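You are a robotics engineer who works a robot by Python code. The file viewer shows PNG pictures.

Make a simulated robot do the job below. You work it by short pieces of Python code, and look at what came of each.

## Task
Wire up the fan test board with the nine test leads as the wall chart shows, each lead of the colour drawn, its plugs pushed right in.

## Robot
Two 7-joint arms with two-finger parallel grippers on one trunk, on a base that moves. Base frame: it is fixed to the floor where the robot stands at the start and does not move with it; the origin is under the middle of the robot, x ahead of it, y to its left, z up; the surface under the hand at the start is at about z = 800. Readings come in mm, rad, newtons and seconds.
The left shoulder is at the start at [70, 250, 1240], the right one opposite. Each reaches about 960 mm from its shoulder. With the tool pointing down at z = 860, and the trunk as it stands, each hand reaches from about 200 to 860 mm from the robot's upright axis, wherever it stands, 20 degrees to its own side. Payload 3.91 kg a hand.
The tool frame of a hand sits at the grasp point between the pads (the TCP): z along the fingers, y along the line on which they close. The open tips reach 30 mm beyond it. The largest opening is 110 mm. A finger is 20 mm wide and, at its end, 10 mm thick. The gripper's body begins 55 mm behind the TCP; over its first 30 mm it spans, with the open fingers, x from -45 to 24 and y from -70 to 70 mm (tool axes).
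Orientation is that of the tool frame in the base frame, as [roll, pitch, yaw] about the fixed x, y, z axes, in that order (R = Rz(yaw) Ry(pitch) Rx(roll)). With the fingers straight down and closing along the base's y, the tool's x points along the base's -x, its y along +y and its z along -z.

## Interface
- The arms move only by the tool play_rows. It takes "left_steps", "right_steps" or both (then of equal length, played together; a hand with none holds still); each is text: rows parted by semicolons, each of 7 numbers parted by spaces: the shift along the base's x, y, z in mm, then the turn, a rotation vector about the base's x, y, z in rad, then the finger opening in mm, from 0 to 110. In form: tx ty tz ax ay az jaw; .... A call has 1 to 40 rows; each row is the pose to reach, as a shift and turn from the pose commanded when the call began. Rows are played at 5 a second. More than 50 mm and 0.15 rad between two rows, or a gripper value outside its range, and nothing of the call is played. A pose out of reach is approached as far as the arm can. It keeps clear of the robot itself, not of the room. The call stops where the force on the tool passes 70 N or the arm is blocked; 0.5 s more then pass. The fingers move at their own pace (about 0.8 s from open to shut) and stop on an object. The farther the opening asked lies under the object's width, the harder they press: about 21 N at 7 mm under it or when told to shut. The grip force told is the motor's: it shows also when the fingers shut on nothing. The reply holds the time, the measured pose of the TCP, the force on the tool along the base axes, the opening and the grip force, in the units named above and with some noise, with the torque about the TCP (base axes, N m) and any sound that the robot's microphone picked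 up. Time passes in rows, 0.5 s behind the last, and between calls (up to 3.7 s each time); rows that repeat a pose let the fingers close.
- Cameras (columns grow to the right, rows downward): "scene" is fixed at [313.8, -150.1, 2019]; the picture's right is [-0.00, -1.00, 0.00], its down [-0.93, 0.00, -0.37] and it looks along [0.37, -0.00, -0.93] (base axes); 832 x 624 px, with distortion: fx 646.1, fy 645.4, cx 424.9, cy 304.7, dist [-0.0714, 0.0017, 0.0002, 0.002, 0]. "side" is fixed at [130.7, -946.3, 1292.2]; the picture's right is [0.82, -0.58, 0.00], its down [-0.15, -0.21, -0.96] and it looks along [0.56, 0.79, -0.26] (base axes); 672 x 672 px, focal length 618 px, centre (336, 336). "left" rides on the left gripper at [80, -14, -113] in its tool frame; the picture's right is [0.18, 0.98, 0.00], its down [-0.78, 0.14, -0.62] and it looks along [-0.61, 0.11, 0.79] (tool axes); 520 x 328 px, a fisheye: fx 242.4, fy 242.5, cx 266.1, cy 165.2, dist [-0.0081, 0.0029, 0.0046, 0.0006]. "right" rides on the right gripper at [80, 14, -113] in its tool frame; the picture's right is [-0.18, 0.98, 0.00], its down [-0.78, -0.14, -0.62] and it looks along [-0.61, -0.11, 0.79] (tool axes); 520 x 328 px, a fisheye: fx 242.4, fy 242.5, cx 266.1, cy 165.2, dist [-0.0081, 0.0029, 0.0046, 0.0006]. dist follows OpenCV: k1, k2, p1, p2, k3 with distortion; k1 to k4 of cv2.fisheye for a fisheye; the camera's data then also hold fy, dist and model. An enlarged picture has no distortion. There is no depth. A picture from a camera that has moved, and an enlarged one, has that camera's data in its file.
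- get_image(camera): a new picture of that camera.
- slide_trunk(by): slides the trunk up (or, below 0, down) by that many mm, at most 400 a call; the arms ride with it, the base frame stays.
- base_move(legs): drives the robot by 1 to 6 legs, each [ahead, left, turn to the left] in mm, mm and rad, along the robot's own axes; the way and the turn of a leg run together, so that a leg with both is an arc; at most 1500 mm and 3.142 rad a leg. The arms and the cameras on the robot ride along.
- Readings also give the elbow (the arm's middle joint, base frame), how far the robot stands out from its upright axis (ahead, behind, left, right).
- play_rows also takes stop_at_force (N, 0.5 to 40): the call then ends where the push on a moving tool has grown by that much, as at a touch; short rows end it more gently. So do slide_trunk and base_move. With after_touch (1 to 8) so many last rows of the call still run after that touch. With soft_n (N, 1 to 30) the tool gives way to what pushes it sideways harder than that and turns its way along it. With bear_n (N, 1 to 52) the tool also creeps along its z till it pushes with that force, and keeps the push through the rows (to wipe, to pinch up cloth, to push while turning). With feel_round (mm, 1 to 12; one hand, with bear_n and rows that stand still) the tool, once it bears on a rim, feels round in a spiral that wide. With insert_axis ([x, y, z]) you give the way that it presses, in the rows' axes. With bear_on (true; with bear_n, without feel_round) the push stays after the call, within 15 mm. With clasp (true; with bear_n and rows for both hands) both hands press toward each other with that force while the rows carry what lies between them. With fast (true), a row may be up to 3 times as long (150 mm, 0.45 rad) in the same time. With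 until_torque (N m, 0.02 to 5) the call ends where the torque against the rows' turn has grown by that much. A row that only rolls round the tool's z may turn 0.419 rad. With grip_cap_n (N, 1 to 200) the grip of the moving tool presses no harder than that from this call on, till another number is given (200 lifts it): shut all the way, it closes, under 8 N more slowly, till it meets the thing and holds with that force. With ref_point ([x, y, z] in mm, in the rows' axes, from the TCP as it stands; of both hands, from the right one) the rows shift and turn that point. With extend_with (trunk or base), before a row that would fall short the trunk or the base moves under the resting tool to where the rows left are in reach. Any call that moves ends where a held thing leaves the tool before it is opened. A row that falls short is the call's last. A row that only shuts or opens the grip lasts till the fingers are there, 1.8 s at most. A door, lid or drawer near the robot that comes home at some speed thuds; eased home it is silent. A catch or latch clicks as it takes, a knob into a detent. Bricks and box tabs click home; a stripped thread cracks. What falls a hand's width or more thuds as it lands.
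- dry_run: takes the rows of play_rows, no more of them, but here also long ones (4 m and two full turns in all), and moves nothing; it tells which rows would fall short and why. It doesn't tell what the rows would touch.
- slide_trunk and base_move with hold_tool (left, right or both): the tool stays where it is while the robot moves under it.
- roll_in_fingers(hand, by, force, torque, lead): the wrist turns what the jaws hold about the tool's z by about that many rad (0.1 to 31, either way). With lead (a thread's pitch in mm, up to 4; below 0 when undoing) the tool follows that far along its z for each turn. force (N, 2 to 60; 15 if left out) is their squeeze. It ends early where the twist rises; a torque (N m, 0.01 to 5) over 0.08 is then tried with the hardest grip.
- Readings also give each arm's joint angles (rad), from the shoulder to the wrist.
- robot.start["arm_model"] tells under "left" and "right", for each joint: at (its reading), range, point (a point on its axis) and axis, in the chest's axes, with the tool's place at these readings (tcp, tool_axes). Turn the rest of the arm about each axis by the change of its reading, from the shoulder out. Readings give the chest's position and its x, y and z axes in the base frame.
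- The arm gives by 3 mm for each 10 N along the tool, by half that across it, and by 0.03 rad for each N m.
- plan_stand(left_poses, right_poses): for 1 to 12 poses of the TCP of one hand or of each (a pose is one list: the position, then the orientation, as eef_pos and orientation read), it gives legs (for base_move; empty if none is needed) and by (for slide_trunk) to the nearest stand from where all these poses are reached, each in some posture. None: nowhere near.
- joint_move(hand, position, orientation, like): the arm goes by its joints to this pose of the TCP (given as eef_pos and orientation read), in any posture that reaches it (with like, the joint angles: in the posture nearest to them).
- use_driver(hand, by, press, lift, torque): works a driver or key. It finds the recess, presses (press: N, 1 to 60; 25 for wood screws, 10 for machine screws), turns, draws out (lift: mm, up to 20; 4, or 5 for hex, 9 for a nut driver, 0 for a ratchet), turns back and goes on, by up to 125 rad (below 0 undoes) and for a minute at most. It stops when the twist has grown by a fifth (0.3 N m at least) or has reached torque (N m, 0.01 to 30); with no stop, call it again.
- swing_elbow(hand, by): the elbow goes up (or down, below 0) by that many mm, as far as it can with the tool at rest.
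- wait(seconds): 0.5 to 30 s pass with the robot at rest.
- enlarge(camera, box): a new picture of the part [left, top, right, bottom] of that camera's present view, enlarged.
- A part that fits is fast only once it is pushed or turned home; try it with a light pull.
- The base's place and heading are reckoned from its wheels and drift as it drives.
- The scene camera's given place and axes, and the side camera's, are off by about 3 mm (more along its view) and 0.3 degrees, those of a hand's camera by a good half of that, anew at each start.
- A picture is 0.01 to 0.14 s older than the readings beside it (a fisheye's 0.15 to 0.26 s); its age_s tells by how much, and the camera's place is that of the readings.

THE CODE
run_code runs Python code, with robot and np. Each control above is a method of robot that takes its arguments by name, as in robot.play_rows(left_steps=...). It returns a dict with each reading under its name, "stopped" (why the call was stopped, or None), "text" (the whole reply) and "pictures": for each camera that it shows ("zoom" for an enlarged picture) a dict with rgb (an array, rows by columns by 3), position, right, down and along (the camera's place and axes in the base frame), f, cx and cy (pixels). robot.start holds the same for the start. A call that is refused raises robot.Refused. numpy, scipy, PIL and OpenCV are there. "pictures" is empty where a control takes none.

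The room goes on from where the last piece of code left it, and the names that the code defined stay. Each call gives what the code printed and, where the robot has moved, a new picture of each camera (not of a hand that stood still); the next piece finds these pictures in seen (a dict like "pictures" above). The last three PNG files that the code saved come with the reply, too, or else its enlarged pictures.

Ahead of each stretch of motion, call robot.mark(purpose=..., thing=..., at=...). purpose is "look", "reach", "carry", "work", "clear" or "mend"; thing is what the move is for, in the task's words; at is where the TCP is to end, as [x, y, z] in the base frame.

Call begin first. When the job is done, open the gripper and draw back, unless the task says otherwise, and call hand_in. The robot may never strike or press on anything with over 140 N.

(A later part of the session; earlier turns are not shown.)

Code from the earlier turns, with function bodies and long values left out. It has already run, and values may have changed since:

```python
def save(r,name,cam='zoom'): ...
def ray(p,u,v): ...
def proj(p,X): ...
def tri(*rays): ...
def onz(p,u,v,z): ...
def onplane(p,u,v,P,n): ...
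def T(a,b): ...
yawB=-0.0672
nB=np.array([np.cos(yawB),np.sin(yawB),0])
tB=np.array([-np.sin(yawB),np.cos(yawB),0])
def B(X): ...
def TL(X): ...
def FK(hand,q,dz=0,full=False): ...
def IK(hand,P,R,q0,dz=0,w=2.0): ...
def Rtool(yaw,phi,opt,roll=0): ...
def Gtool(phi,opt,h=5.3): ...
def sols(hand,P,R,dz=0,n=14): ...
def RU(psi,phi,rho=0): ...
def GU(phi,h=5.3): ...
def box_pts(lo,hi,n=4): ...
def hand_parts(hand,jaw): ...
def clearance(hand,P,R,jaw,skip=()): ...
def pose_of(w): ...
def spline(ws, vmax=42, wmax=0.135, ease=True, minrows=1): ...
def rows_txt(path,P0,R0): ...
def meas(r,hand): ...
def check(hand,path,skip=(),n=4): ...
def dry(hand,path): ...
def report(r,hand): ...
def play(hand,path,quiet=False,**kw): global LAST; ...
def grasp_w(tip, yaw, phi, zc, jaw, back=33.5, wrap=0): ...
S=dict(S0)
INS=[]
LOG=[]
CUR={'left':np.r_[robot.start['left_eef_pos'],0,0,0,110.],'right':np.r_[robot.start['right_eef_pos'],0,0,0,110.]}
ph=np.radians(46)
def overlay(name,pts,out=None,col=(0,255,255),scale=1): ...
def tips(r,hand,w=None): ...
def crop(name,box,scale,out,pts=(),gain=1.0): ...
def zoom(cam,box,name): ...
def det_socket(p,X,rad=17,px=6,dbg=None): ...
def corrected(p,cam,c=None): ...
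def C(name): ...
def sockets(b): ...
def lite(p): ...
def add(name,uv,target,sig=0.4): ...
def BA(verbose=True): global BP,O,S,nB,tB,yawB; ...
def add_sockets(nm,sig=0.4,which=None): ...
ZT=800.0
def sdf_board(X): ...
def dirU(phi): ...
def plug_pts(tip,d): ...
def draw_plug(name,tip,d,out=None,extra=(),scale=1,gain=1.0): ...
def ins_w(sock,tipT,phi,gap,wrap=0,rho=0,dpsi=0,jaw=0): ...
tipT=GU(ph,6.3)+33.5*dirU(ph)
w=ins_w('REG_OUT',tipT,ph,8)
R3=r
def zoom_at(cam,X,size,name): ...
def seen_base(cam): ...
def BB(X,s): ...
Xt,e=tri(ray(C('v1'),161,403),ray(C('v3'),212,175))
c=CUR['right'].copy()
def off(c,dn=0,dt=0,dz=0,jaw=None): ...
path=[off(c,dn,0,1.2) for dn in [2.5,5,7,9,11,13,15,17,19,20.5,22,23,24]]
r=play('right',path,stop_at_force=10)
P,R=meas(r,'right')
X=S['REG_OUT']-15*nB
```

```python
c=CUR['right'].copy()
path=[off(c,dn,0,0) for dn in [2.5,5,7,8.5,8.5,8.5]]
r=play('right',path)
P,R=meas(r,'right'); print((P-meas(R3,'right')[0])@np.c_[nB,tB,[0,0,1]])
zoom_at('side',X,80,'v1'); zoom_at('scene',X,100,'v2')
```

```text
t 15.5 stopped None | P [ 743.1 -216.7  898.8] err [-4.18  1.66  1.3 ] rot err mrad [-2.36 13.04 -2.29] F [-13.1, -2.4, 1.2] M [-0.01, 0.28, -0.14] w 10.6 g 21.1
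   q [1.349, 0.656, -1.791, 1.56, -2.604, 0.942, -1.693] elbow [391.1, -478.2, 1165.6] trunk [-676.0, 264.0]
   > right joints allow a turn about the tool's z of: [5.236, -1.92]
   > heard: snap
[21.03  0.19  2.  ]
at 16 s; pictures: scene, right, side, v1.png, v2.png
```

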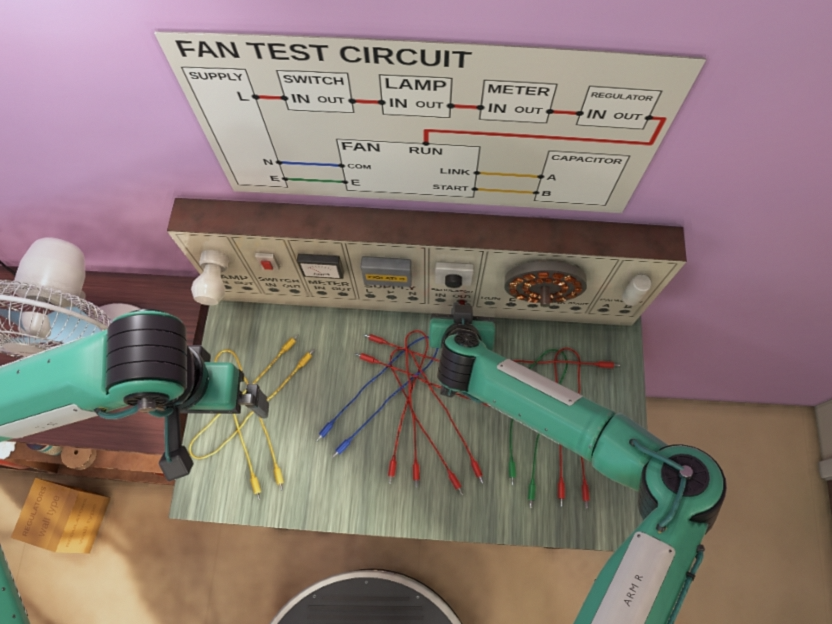

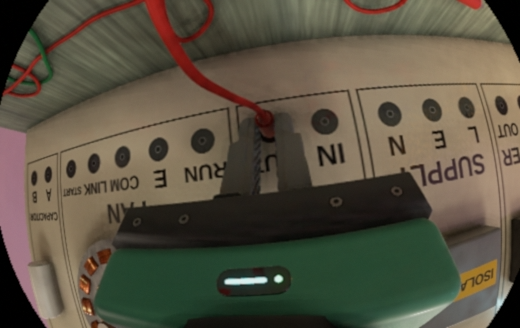

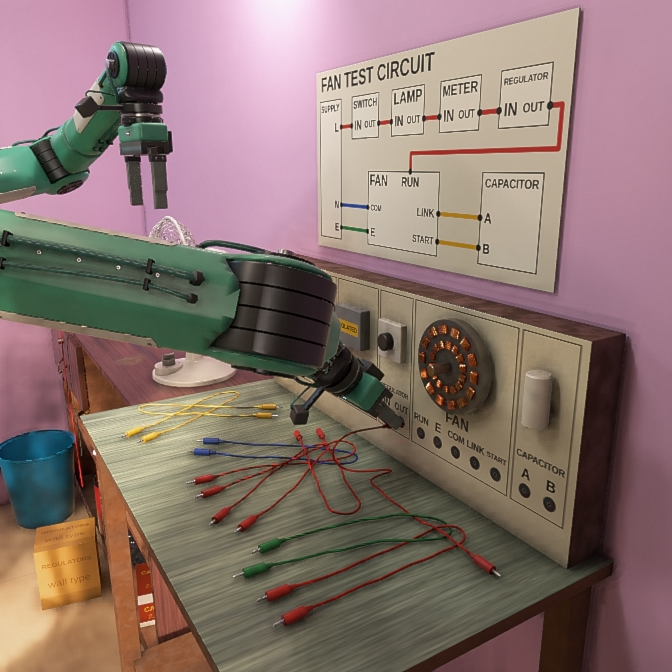

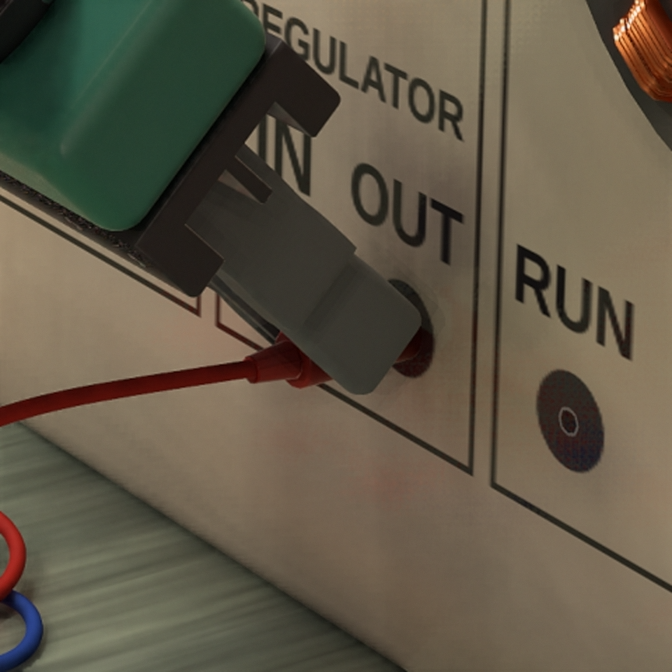

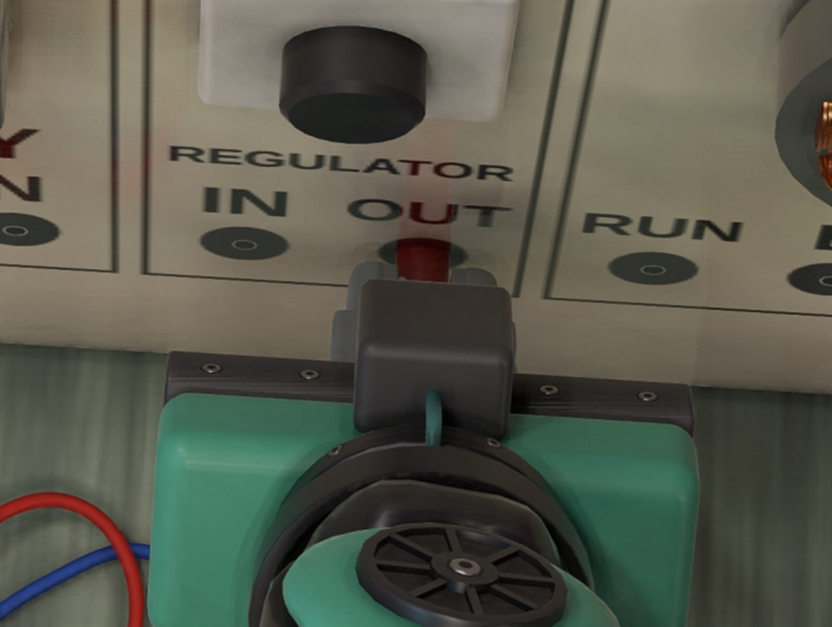

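```python
c=CUR['right'].copy()
r=play('right',[off(c,dn,0,0) for dn in [-3,-5.6,-5.6,-5.6]])
P,R=meas(r,'right'); print((P-meas(R3,'right')[0])@np.c_[nB,tB,[0,0,1]])
zoom_at('scene',X,100,'v2'); zoom('scene',[520,320,640,410],'q3'); zoom('side',[420,490,532,602],'p3')
```

```text
t 16.4 stopped None | P [ 742.9 -216.7  898.4] err [1.21 1.29 0.9 ] rot err mrad [-2.17  5.01 -3.59] F [0.2, -1.4, 0.1] M [-0.07, 0.02, -0.07] w 10.6 g 20.3
   q [1.346, 0.661, -1.789, 1.571, -2.625, 0.949, -1.681] elbow [387.2, -482.7, 1164.7] trunk [-676.0, 264.0]
   > right joints allow a turn about the tool's z of: [5.236, -1.92]
[20.83  0.17  1.6 ]
at 16 s; pictures: scene, side, v2.png, q3.png, p3.png
```

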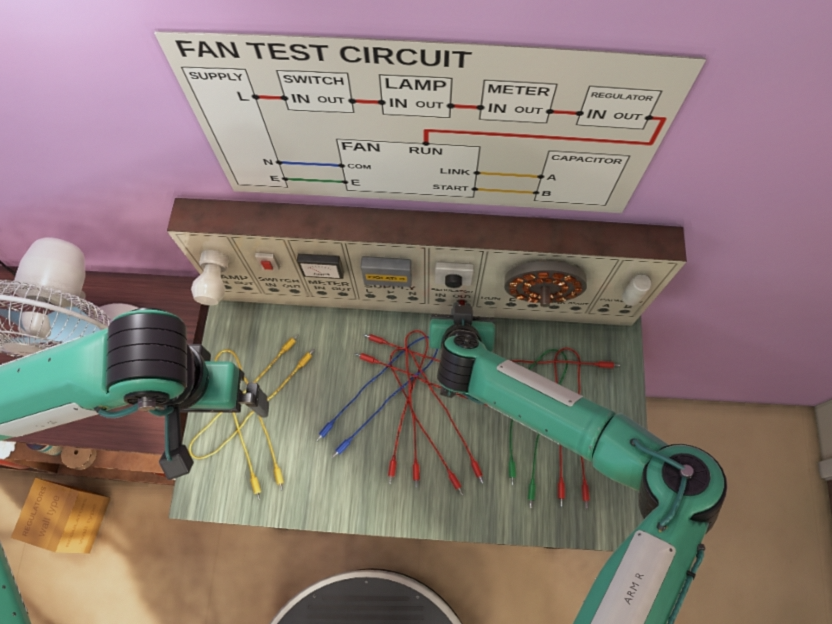

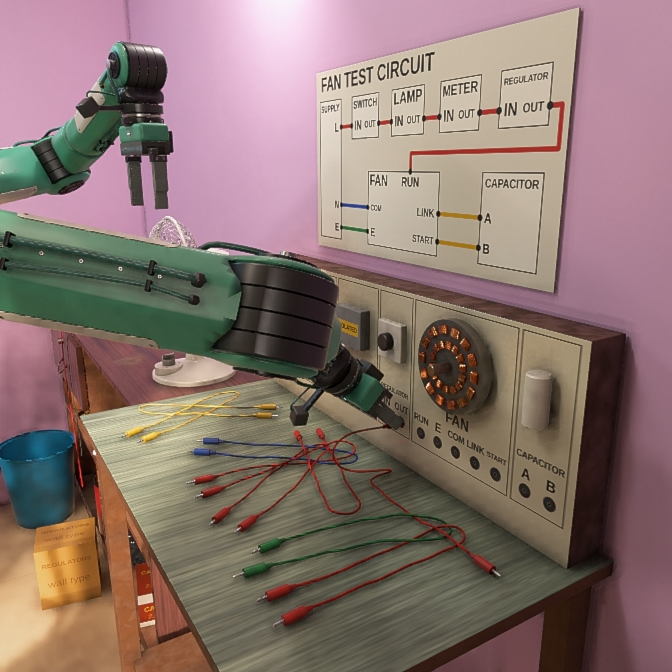

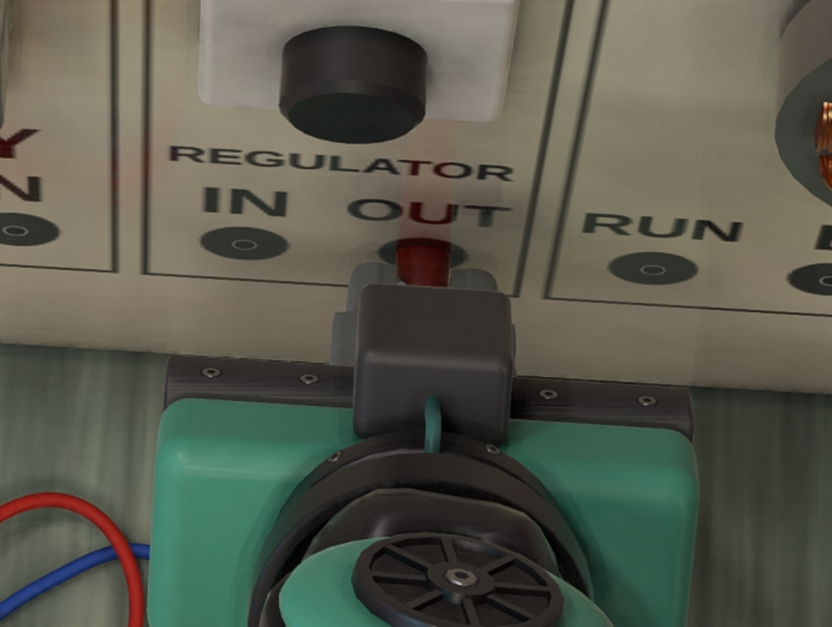

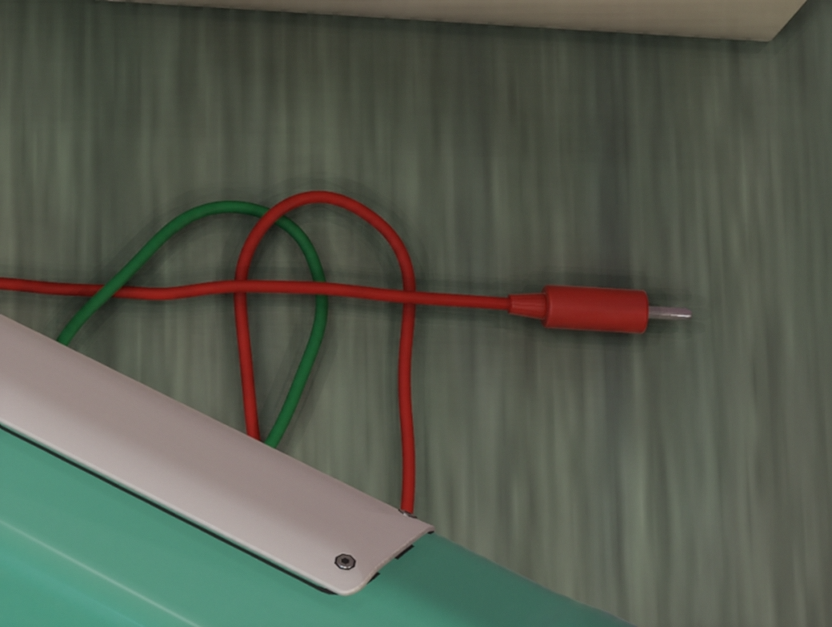

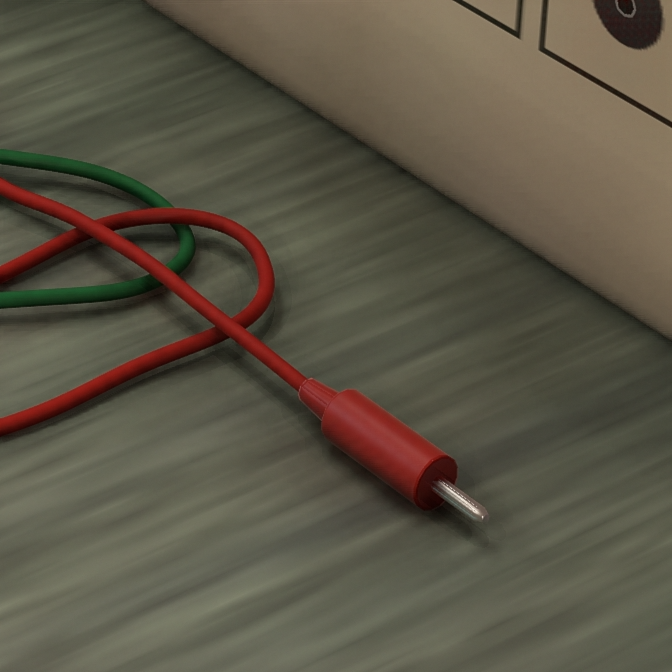

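```python
CUR['right']=off(CUR['right'],0,1.57,0.6)
def play(hand,path,quiet=False,**kw):
    global LAST
    path=np.array(path,float)
    for i in range(0,len(path),40):
        seg=path[i:i+40]; c0=CUR[hand].copy(); P0,R0=pose_of(c0)
        r=robot.play_rows(**{hand+'_steps':rows_txt(seg,P0,R0)},**kw); LAST=r; LOG.append(r['text'])
        CUR[hand]=seg[-1].copy()
        if r['stopped']:
            P,R=meas(r,hand); full=np.vstack([c0,seg]); best=None
            for a,b in zip(full[:-1],full[1:]):
                v=b[:3]-a[:3]; s=np.clip((P-a[:3])@v/max(v@v,1e-9),0,1); w=a+s*(b-a); e=np.linalg.norm(w[:3]-P)
                if best is None or e<best[0]: best=(e,w)
            CUR[hand]=best[1]; break
        if 'bear_n' in kw: CUR[hand][:3]=meas(r,hand)[0]
    if not quiet: report(r,hand)
    return r
c=CUR['right'].copy()
r=play('right',[off(c,dn,0,0) for dn in [-2,-2,-2]])
INS.append('REG_OUT')
def plug2(a,b,c,d):
    tp,e1=tri(ray(C(a[0]),*a[1:]),ray(C(b[0]),*b[1:])); tl,e2=tri(ray(C(c[0]),*c[1:]),ray(C(d[0]),*d[1:]))
    yaw=np.arctan2(*(tp-tl)[1::-1]); print('tip',tp,'tail',tl,'len',np.linalg.norm(tp-tl).round(1),'yaw',np.degrees(yaw).round(1),np.round([e1[0],e2[0]],2))
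    return tp,tl,yaw
tp,tl,yaw=plug2(('q3',691,315),('p3',488,519),('q3',510,304),('p3',305,385))
Gc=tp[:2]-33.5*np.array([np.cos(yaw),np.sin(yaw)])
for o in (0,4,8):
    g=grasp_w(Gc,yaw+np.radians(o),ph,ZT+0.3,26,back=0); print(o,clearance('right',*pose_of(g),26)[:5])
```

```text
t 17.1 stopped None | P [ 741.4 -218.   896.7] err [ 1.6  -1.71 -1.4 ] rot err mrad [-2.5   0.02 -2.59] F [6.6, -1.4, 0.1] M [-0.03, -0.14, -0.06] w 10.6 g 21.1
   q [1.344, 0.663, -1.787, 1.576, -2.635, 0.949, -1.674] elbow [386.5, -481.1, 1164.8] trunk [-676.0, 264.0]
   > right joints allow a turn about the tool's z of: [5.236, -1.92]
tip [ 670.79 -531.26  805.47] tail [ 673.23 -479.52  806.89] len 51.8 yaw -92.7 [0.3  0.13]
0 [(-0.6, 'wrist', 'shaft'), (0.3, 'fing', 'table'), (5.6, 'wrist', 'stator'), (27.1, 'cam', 'table'), (27.5, 'body', 'face')]
4 [(0.3, 'fing', 'table'), (6.2, 'wrist', 'shaft'), (16.2, 'wrist', 'stator'), (27.1, 'cam', 'table'), (30.2, 'body', 'face')]
8 [(0.3, 'fing', 'table'), (13.9, 'wrist', 'shaft'), (26.7, 'wrist', 'stator'), (27.1, 'cam', 'table'), (33.3, 'body', 'face')]
at 17 s; pictures: scene, side
```

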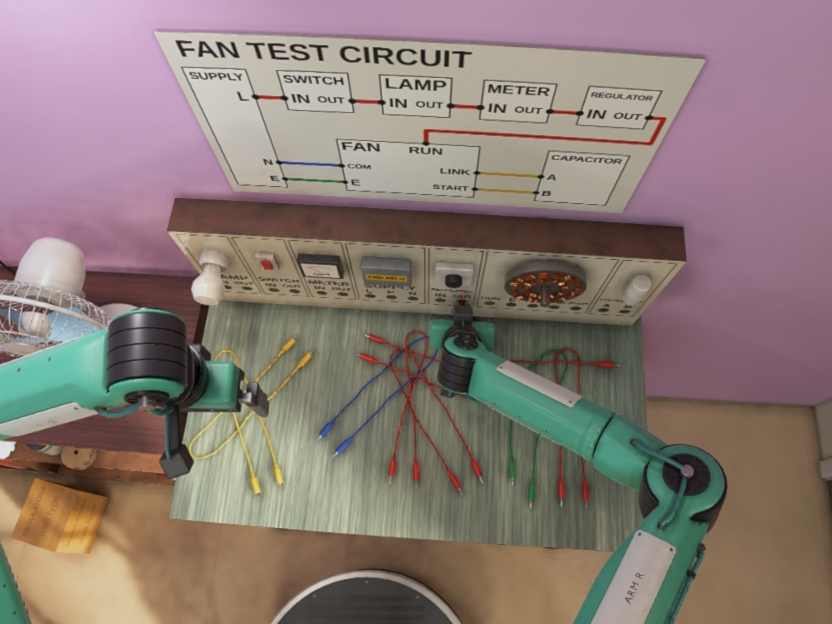

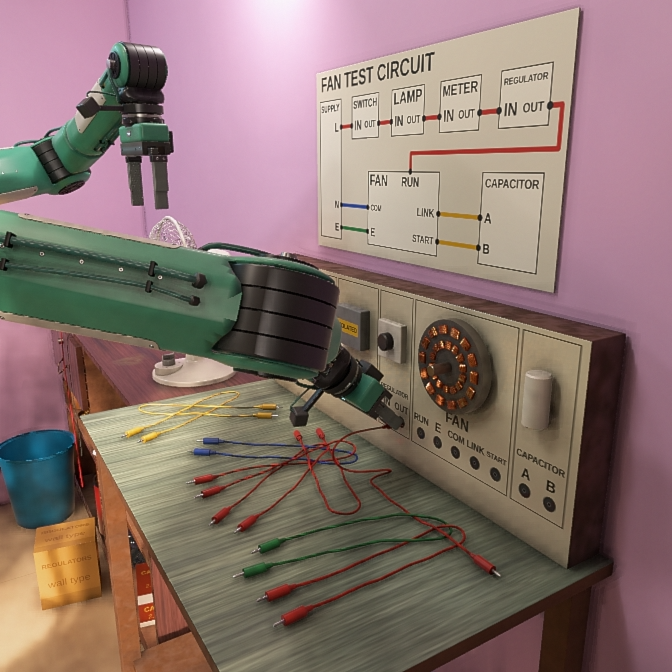

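```python
X=S['REG_OUT']-15*nB
zoom_at('side',X,80,'v1'); zoom_at('scene',X,100,'v2')
draw_plug('v1',S['REG_OUT']+14*nB,nB,gain=1.5); draw_plug('v2',S['REG_OUT']+14*nB,nB,gain=1.4)
for i in range(6):
    rr=robot.get_image(camera='scene'); print(rr.get('right_eef_pos'),rr.get('right_orientation'),rr.get('robot x, y, heading'))
```

```text
None None None
None None None
None None None
None None None
None None None
None None None
at 17 s; pictures: v1.png, v2.png
```

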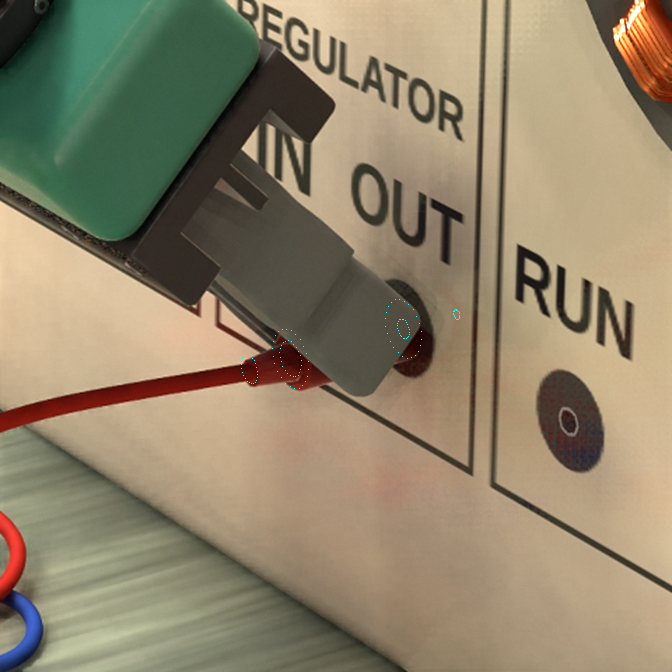

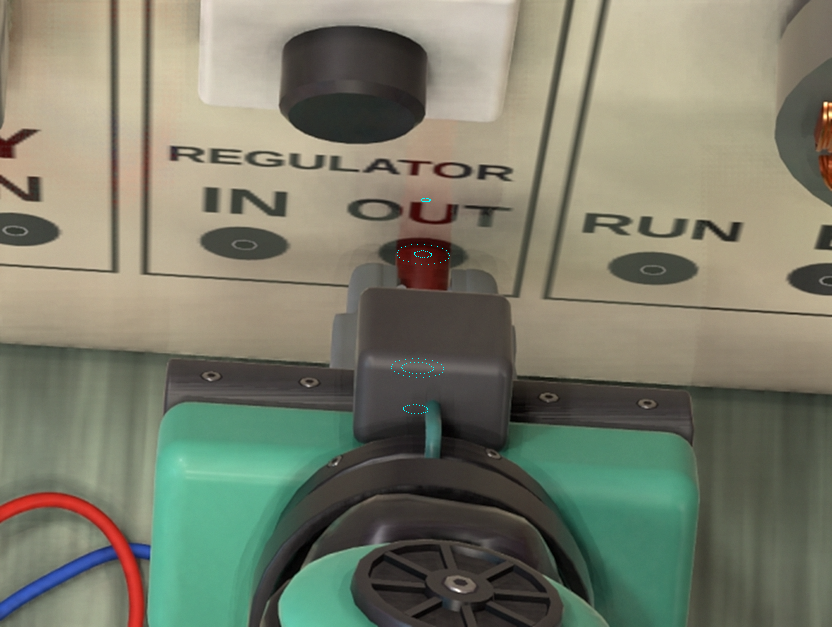

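```python
def release(hand,thing,jaw=25):
    c=CUR[hand].copy(); w=off(c,1.5,0,0,jaw)
    robot.mark(purpose='clear',thing=thing,at=off(c,-25,0,28)[:3].tolist())
    return play(hand,[w,w],quiet=True)
def reach_path(hand,g,vias,start=None,up=30,dpsi=0):
    c=CUR[hand] if start is None else start
    ws=[c]+list(vias)+[g+[0,0,up+25,dpsi*1.6,0,0,0],g+[0,0,up*0.45,dpsi*0.5,0,0,0]]
    p1=spline(ws)
    return np.vstack([p1,g+[0,0,up*0.2,dpsi*0.15,0,0,0],g+[0,0,1.5,0,0,0,0],g])
def close(hand):
    cl=CUR[hand].copy(); cl[6]=0
    return play(hand,[cl,cl])
g=grasp_w(Gc,yaw+np.radians(7),ph,ZT+0.3,26,back=0)
c=off(CUR['right'],1.5,0,0,25)
path=reach_path('right',g,[off(c,-24,0,26),np.r_[672,-330,915,-0.55,ph,0,26]],start=c,dpsi=0.16); print(len(path)); check('right',path[1:],n=6)
release('right','red lead plug in REGULATOR OUT')
robot.mark(purpose='reach',thing='red lead, second plug',at=g[:3].tolist())
r=play('right',path)
if not r['stopped'] and abs(r['right_force'][2])<8: r=close('right')
zoom_at('side',g[:3],100,'k1'); zoom('right',[215,70,325,180],'k2'); zoom_at('scene',S['REG_OUT']-40*nB,130,'v2')
```

```text
16
clear: [(0.3, 'fing', 'table', 14), (10.8, 'wrist', 'shaft', 12), (20.7, 'fing', 'plug REG_OUT', 0), (24.1, 'wrist', 'stator', 13), (25.3, 'body', 'stator', 9), (27.1, 'cam', 'table', 14)]
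t 22.3 stopped None | P [ 670.8 -483.   828.8] err [-0.47  0.21  0.47] rot err mrad [4.59 3.56 0.98] F [0.6, -0.6, 0.2] M [0.0, 0.02, 0.0] w 26.0 g 0.1
   q [1.176, 0.726, -1.655, 1.211, -2.44, 1.573, -0.956] elbow [357.6, -501.2, 1119.6] trunk [-676.0, 264.0]
   > right joints allow a turn about the tool's z of: [4.189, -2.094]
t 23.1 stopped None | P [ 670.9 -483.3  829.7] err [-0.37 -0.09  1.37] rot err mrad [ 4.48  4.95 -0.45] F [0.5, -1.0, 0.3] M [0.01, -0.06, -0.01] w 11.2 g 21.0
   q [1.178, 0.728, -1.655, 1.211, -2.438, 1.574, -0.958] elbow [358.7, -501.4, 1121.5] trunk [-676.0, 264.0]
   > right joints allow a turn about the tool's z of: [4.189, -2.094]
at 23 s; pictures: scene, right, side, k1.png, k2.png, v2.png
```

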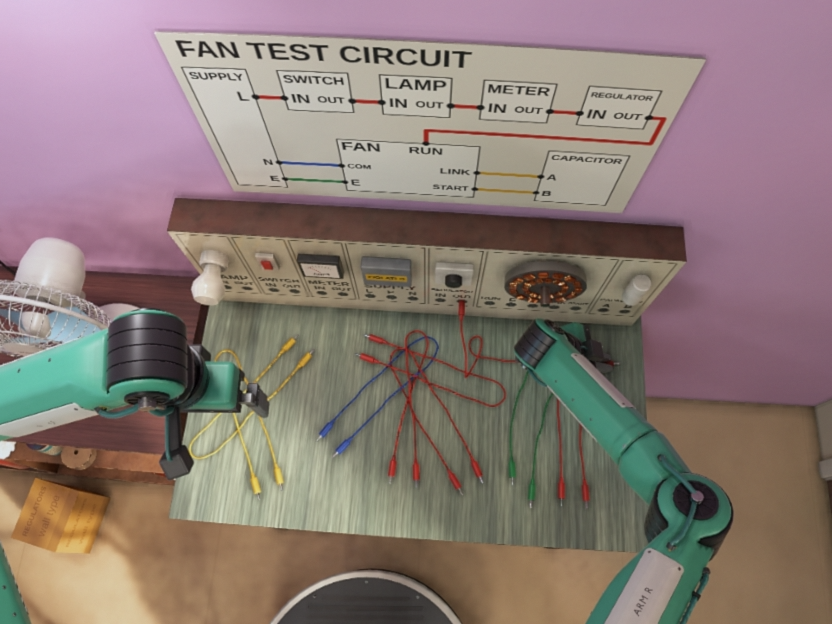

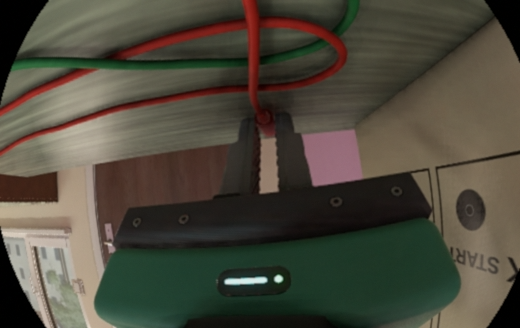

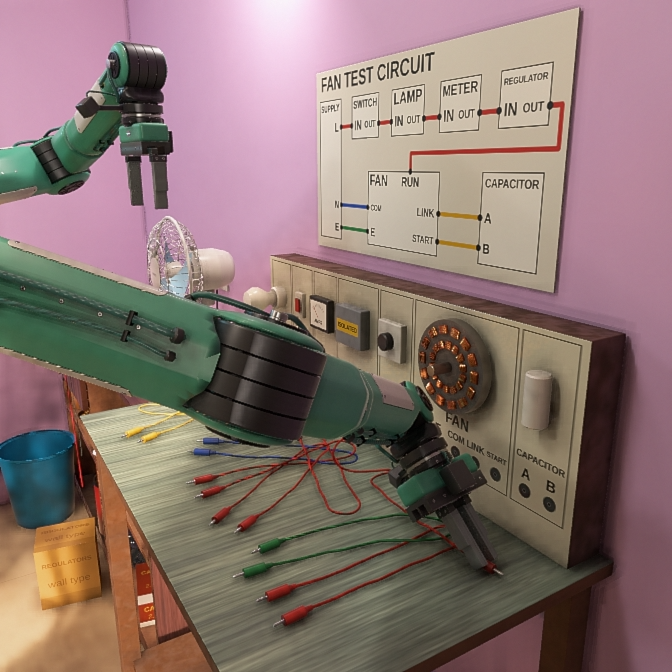

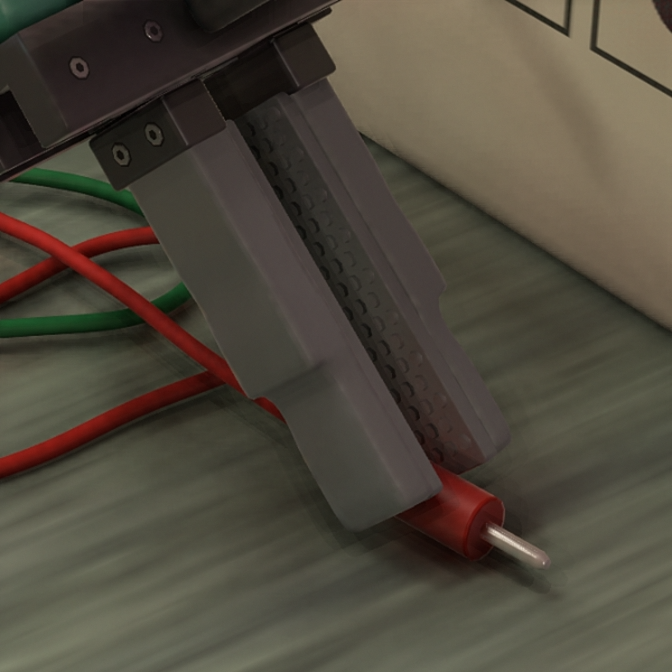

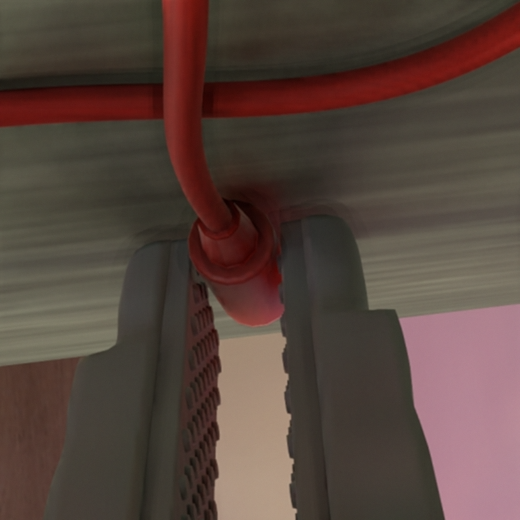

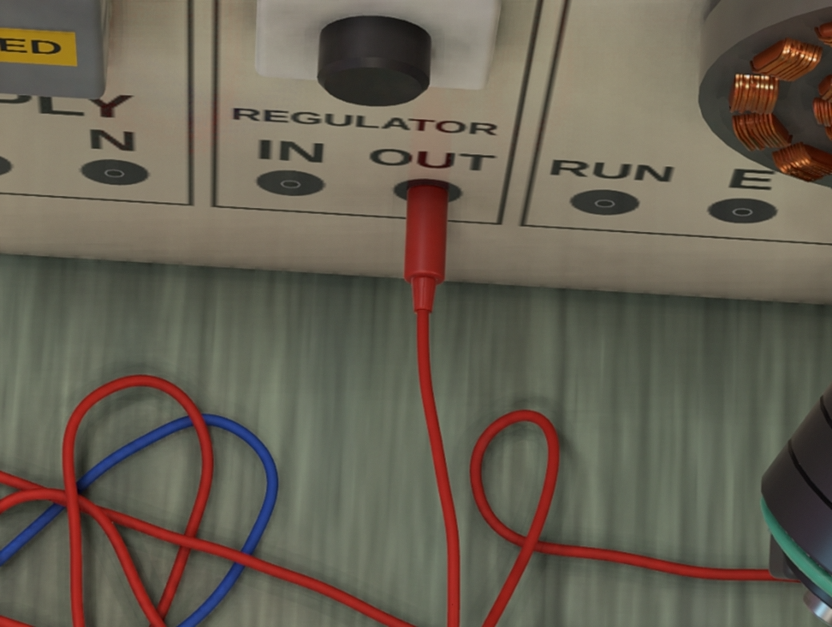

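```python
tipT=GU(ph,5.0)+34*dirU(ph)+[0,-0.7,0]
def carry_path(hand,w,vias,dpsi=0,lift=22):
    c=CUR[hand]
    return spline([c,c+[0,0,lift,dpsi,0,0,0]]+list(vias)+[off(w,-22,0,4),w])
def views(hand,sock,size=1.0):
    X=S[sock]-18*nB
    zoom_at('side',X,80*size,'v1'); zoom_at('scene',X,100*size,'v2'); zoom(hand,[215,70,325,180],'v3')
w=ins_w('RUN',tipT,ph,7)
path=carry_path('right',w,[np.r_[668,-420,900,-0.95,ph,0,0],np.r_[680,-315,906,-0.3,ph,0,0]],dpsi=0.16); print(len(path)); check('right',path)
robot.mark(purpose='carry',thing='red lead plug to FAN RUN',at=ins_w('RUN',tipT,ph,-14)[:3].tolist())
r=play('right',path); views('right','RUN')
```

```text
14
clear: [(6.5, 'fing', 'table', 0), (12.9, 'wrist', 'shaft', 0), (27.1, 'fing', 'face', 13), (29.4, 'body', 'stator', 3)]
t 26.4 stopped None | P [ 717.4 -268.6  898.4] err [-1.36 -0.06  1.06] rot err mrad [-0.15  3.87 -2.  ] F [0.5, 0.3, -0.1] M [-0.01, -0.02, -0.03] w 11.0 g 20.9
   q [1.339, 0.792, -1.798, 1.66, -2.655, 0.906, -1.689] elbow [357.0, -519.9, 1172.2] trunk [-676.0, 264.0]
   > right joints allow a turn about the tool's z of: [5.411, -1.92]
at 27 s; pictures: scene, right, side, v1.png, v2.png, v3.png
```

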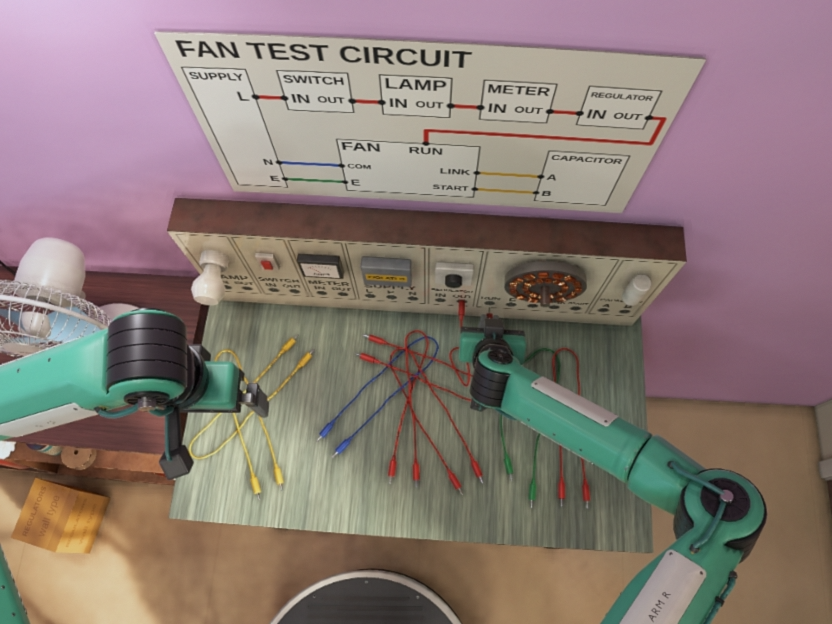

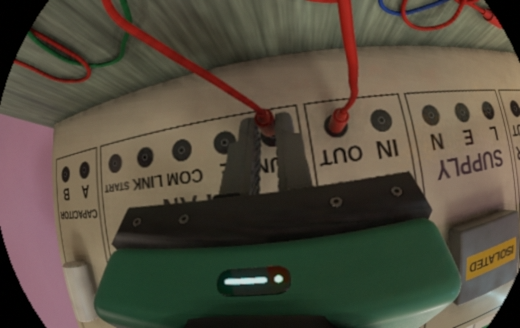

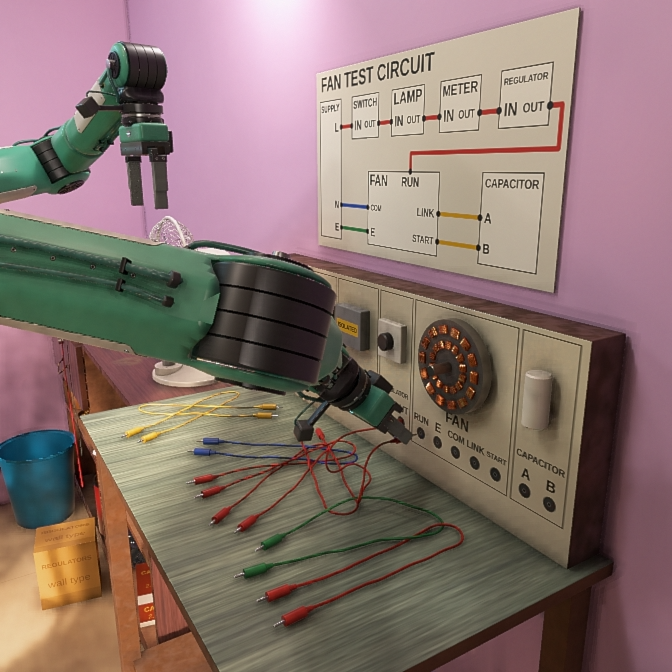

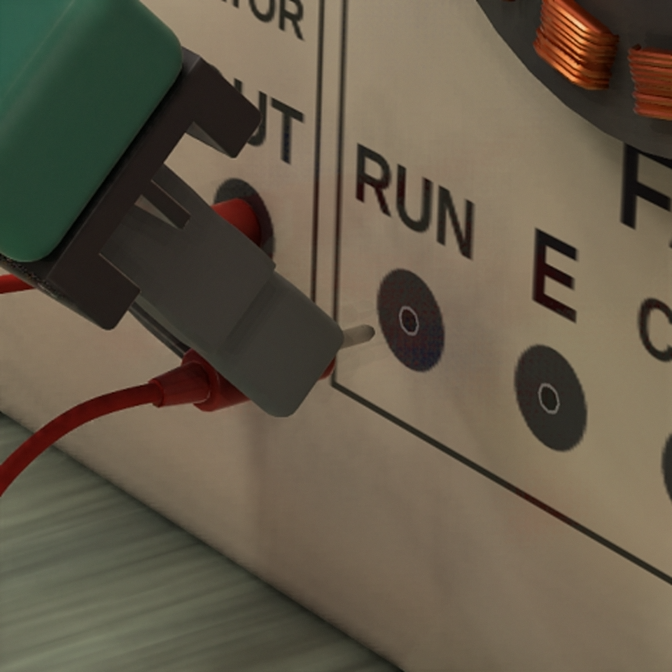

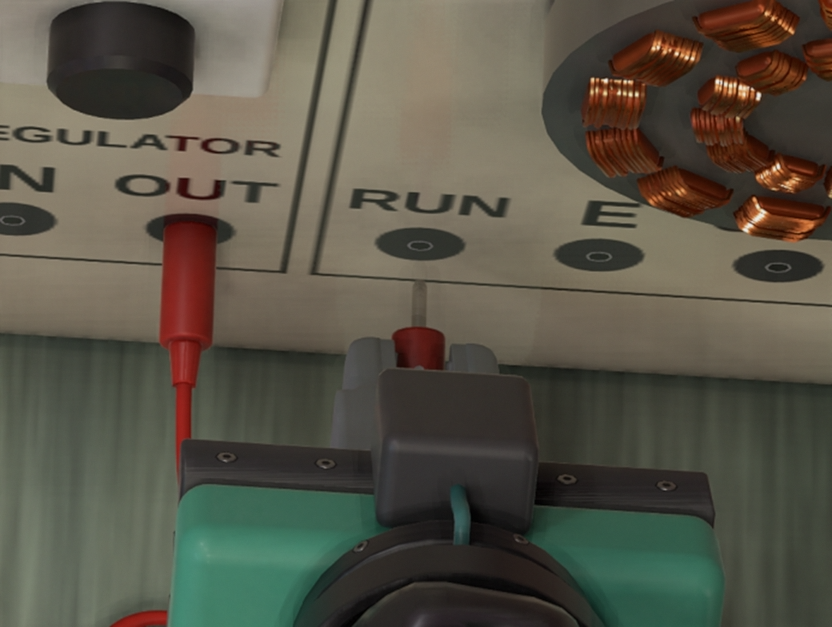

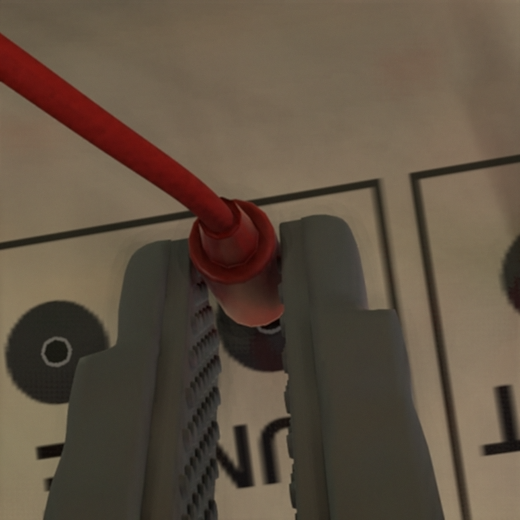

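```python
def tip_err(sock,a,b,n1='v1',n2='v2',hand=None):
    X,e=tri(ray(C(n1),*a),ray(C(n2),*b)); E=BB(X,sock); print('tip vs socket (n,t,z)',E,'res',round(e[0],2))
    if hand: P,R=pose_of(CUR[hand]); print(' tip in commanded tool',R.T@(X-P),'assumed',tipT)
    return E
def insert(hand,sock,E,thing,over=5.0,pull=2.5,F=19):
    c=CUR[hand].copy(); gap=-E[0]; home=gap+14
    ds=list(np.linspace(0,gap-1.5,3)[1:])+list(np.linspace(gap-1.5,home+over,9)[1:])+[home+over,home+0.5,home-pull,home-pull]
    path=[off(c,dn,-E[1],-E[2]) for dn in ds]
    robot.mark(purpose='work',thing=thing,at=off(c,home,-E[1],-E[2])[:3].tolist())
    r=play(hand,path,stop_at_force=F)
    print('advance',(meas(r,hand)[0]-c[:3])@nB,'home',home)
    if 'snap' in r['text'] and sock not in INS: INS.append(sock)
    X=S[sock]-18*nB
    zoom_at('side',X,80,'v1'); zoom_at('scene',X,100,'v2')
    draw_plug('v1',S[sock]+14*nB,nB,gain=1.4); draw_plug('v2',S[sock]+14*nB,nB,gain=1.3)
    return r
E=tip_err('RUN',(374,331),(419,280),hand='right')
if np.abs(E[1:]).max()<3: r=insert('right','RUN',E,'push red plug into FAN RUN')
zoom('scene',[330,310,650,550],'w')
```

```text
tip vs socket (n,t,z) [-9.05 -0.14 -0.05] res 0.08
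 tip in commanded tool [-15.76  -0.84  49.54] assumed [-17.22  -0.7   50.98]
t 29.8 stopped None | P [ 740.9 -269.7  898.9] err [1.62 0.05 1.51] rot err mrad [-0.91  2.92 -4.71] F [4.1, -1.2, -2.3] M [-0.02, 0.02, -0.06] w 11.0 g 21.0
   q [1.346, 0.759, -1.791, 1.585, -2.618, 0.874, -1.726] elbow [366.1, -512.7, 1171.9] trunk [-676.0, 264.0]
   > right joints allow a turn about the tool's z of: [5.411, -1.92]
   > heard: snap
advance 22.16495968129791 home 23.04780931892602
at 30 s; pictures: scene, right, side, v1.png, v2.png, w.png
```

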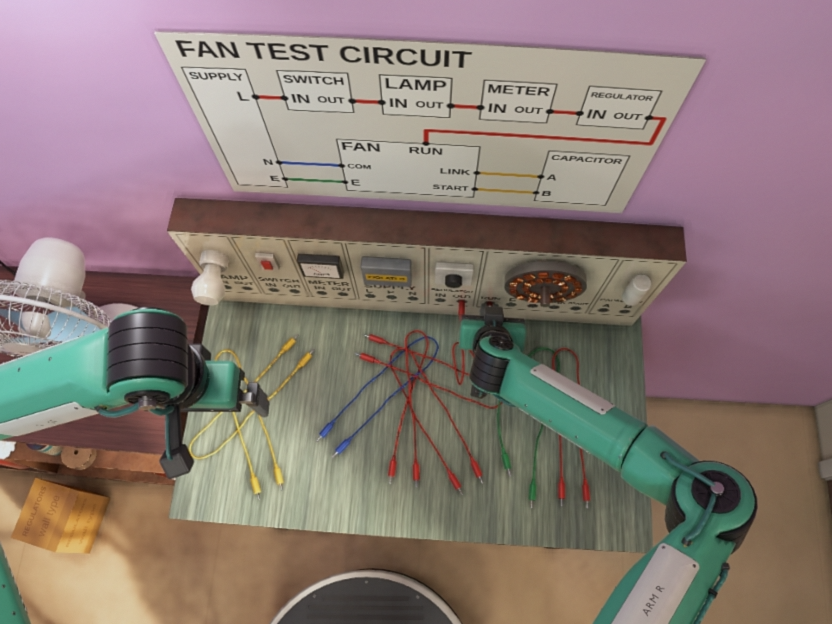

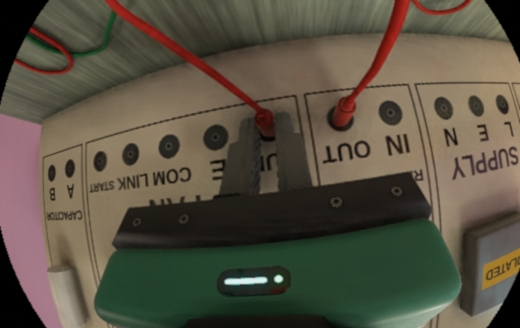

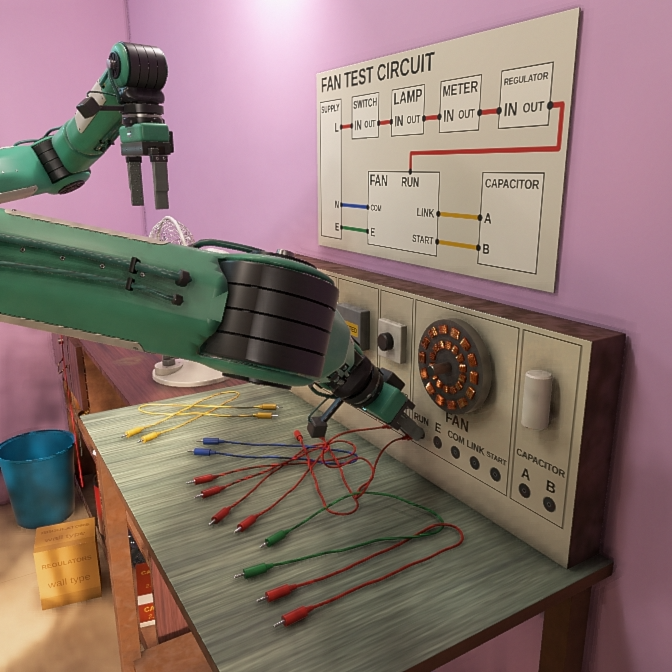

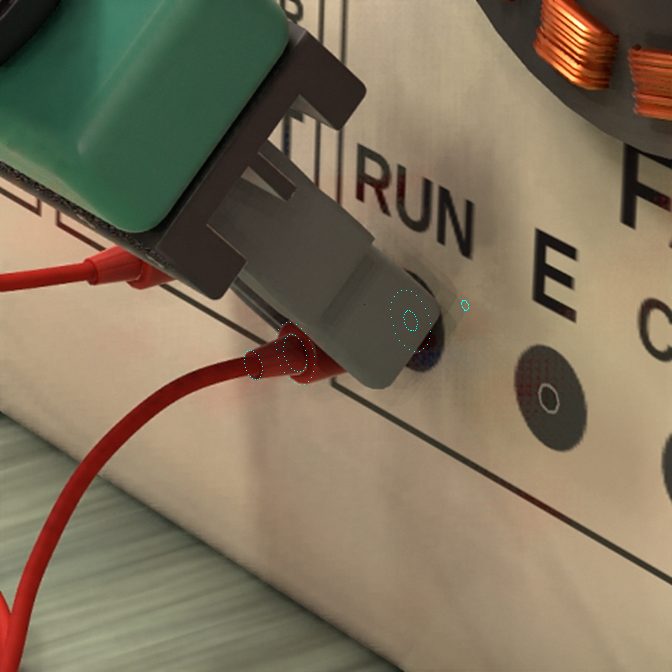

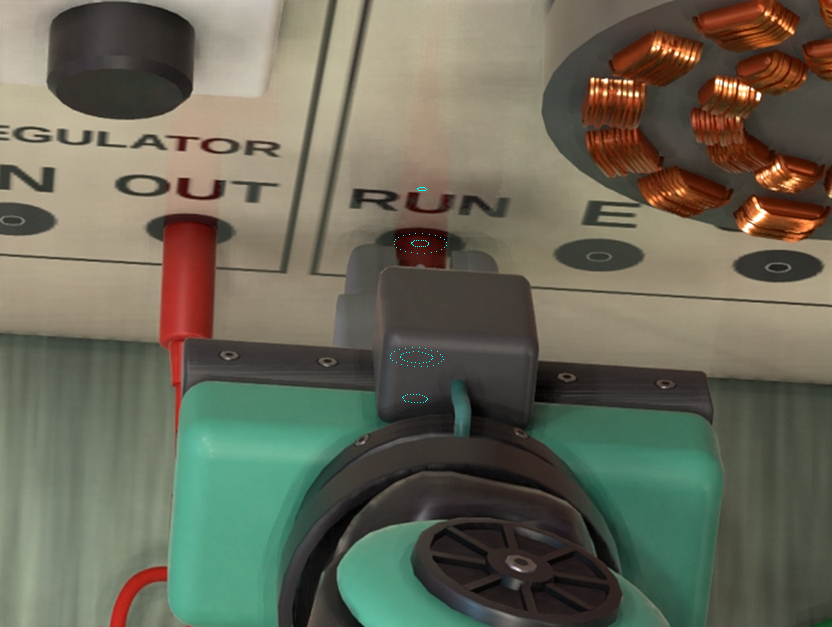

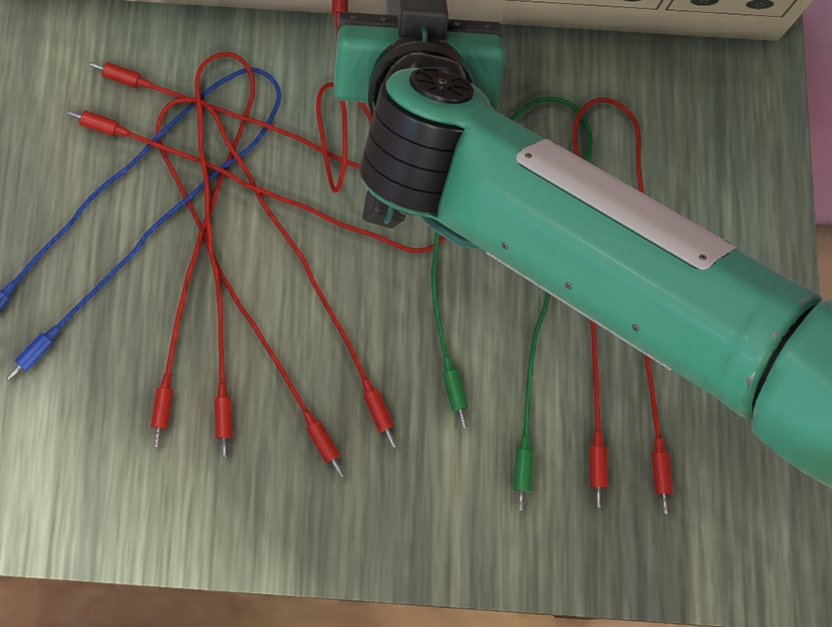

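```python
zoom('scene',[345,320,445,395],'w1'); zoom('side',[280,400,380,500],'w2')
```

```text
at 30 s; pictures: w1.png, w2.png
```

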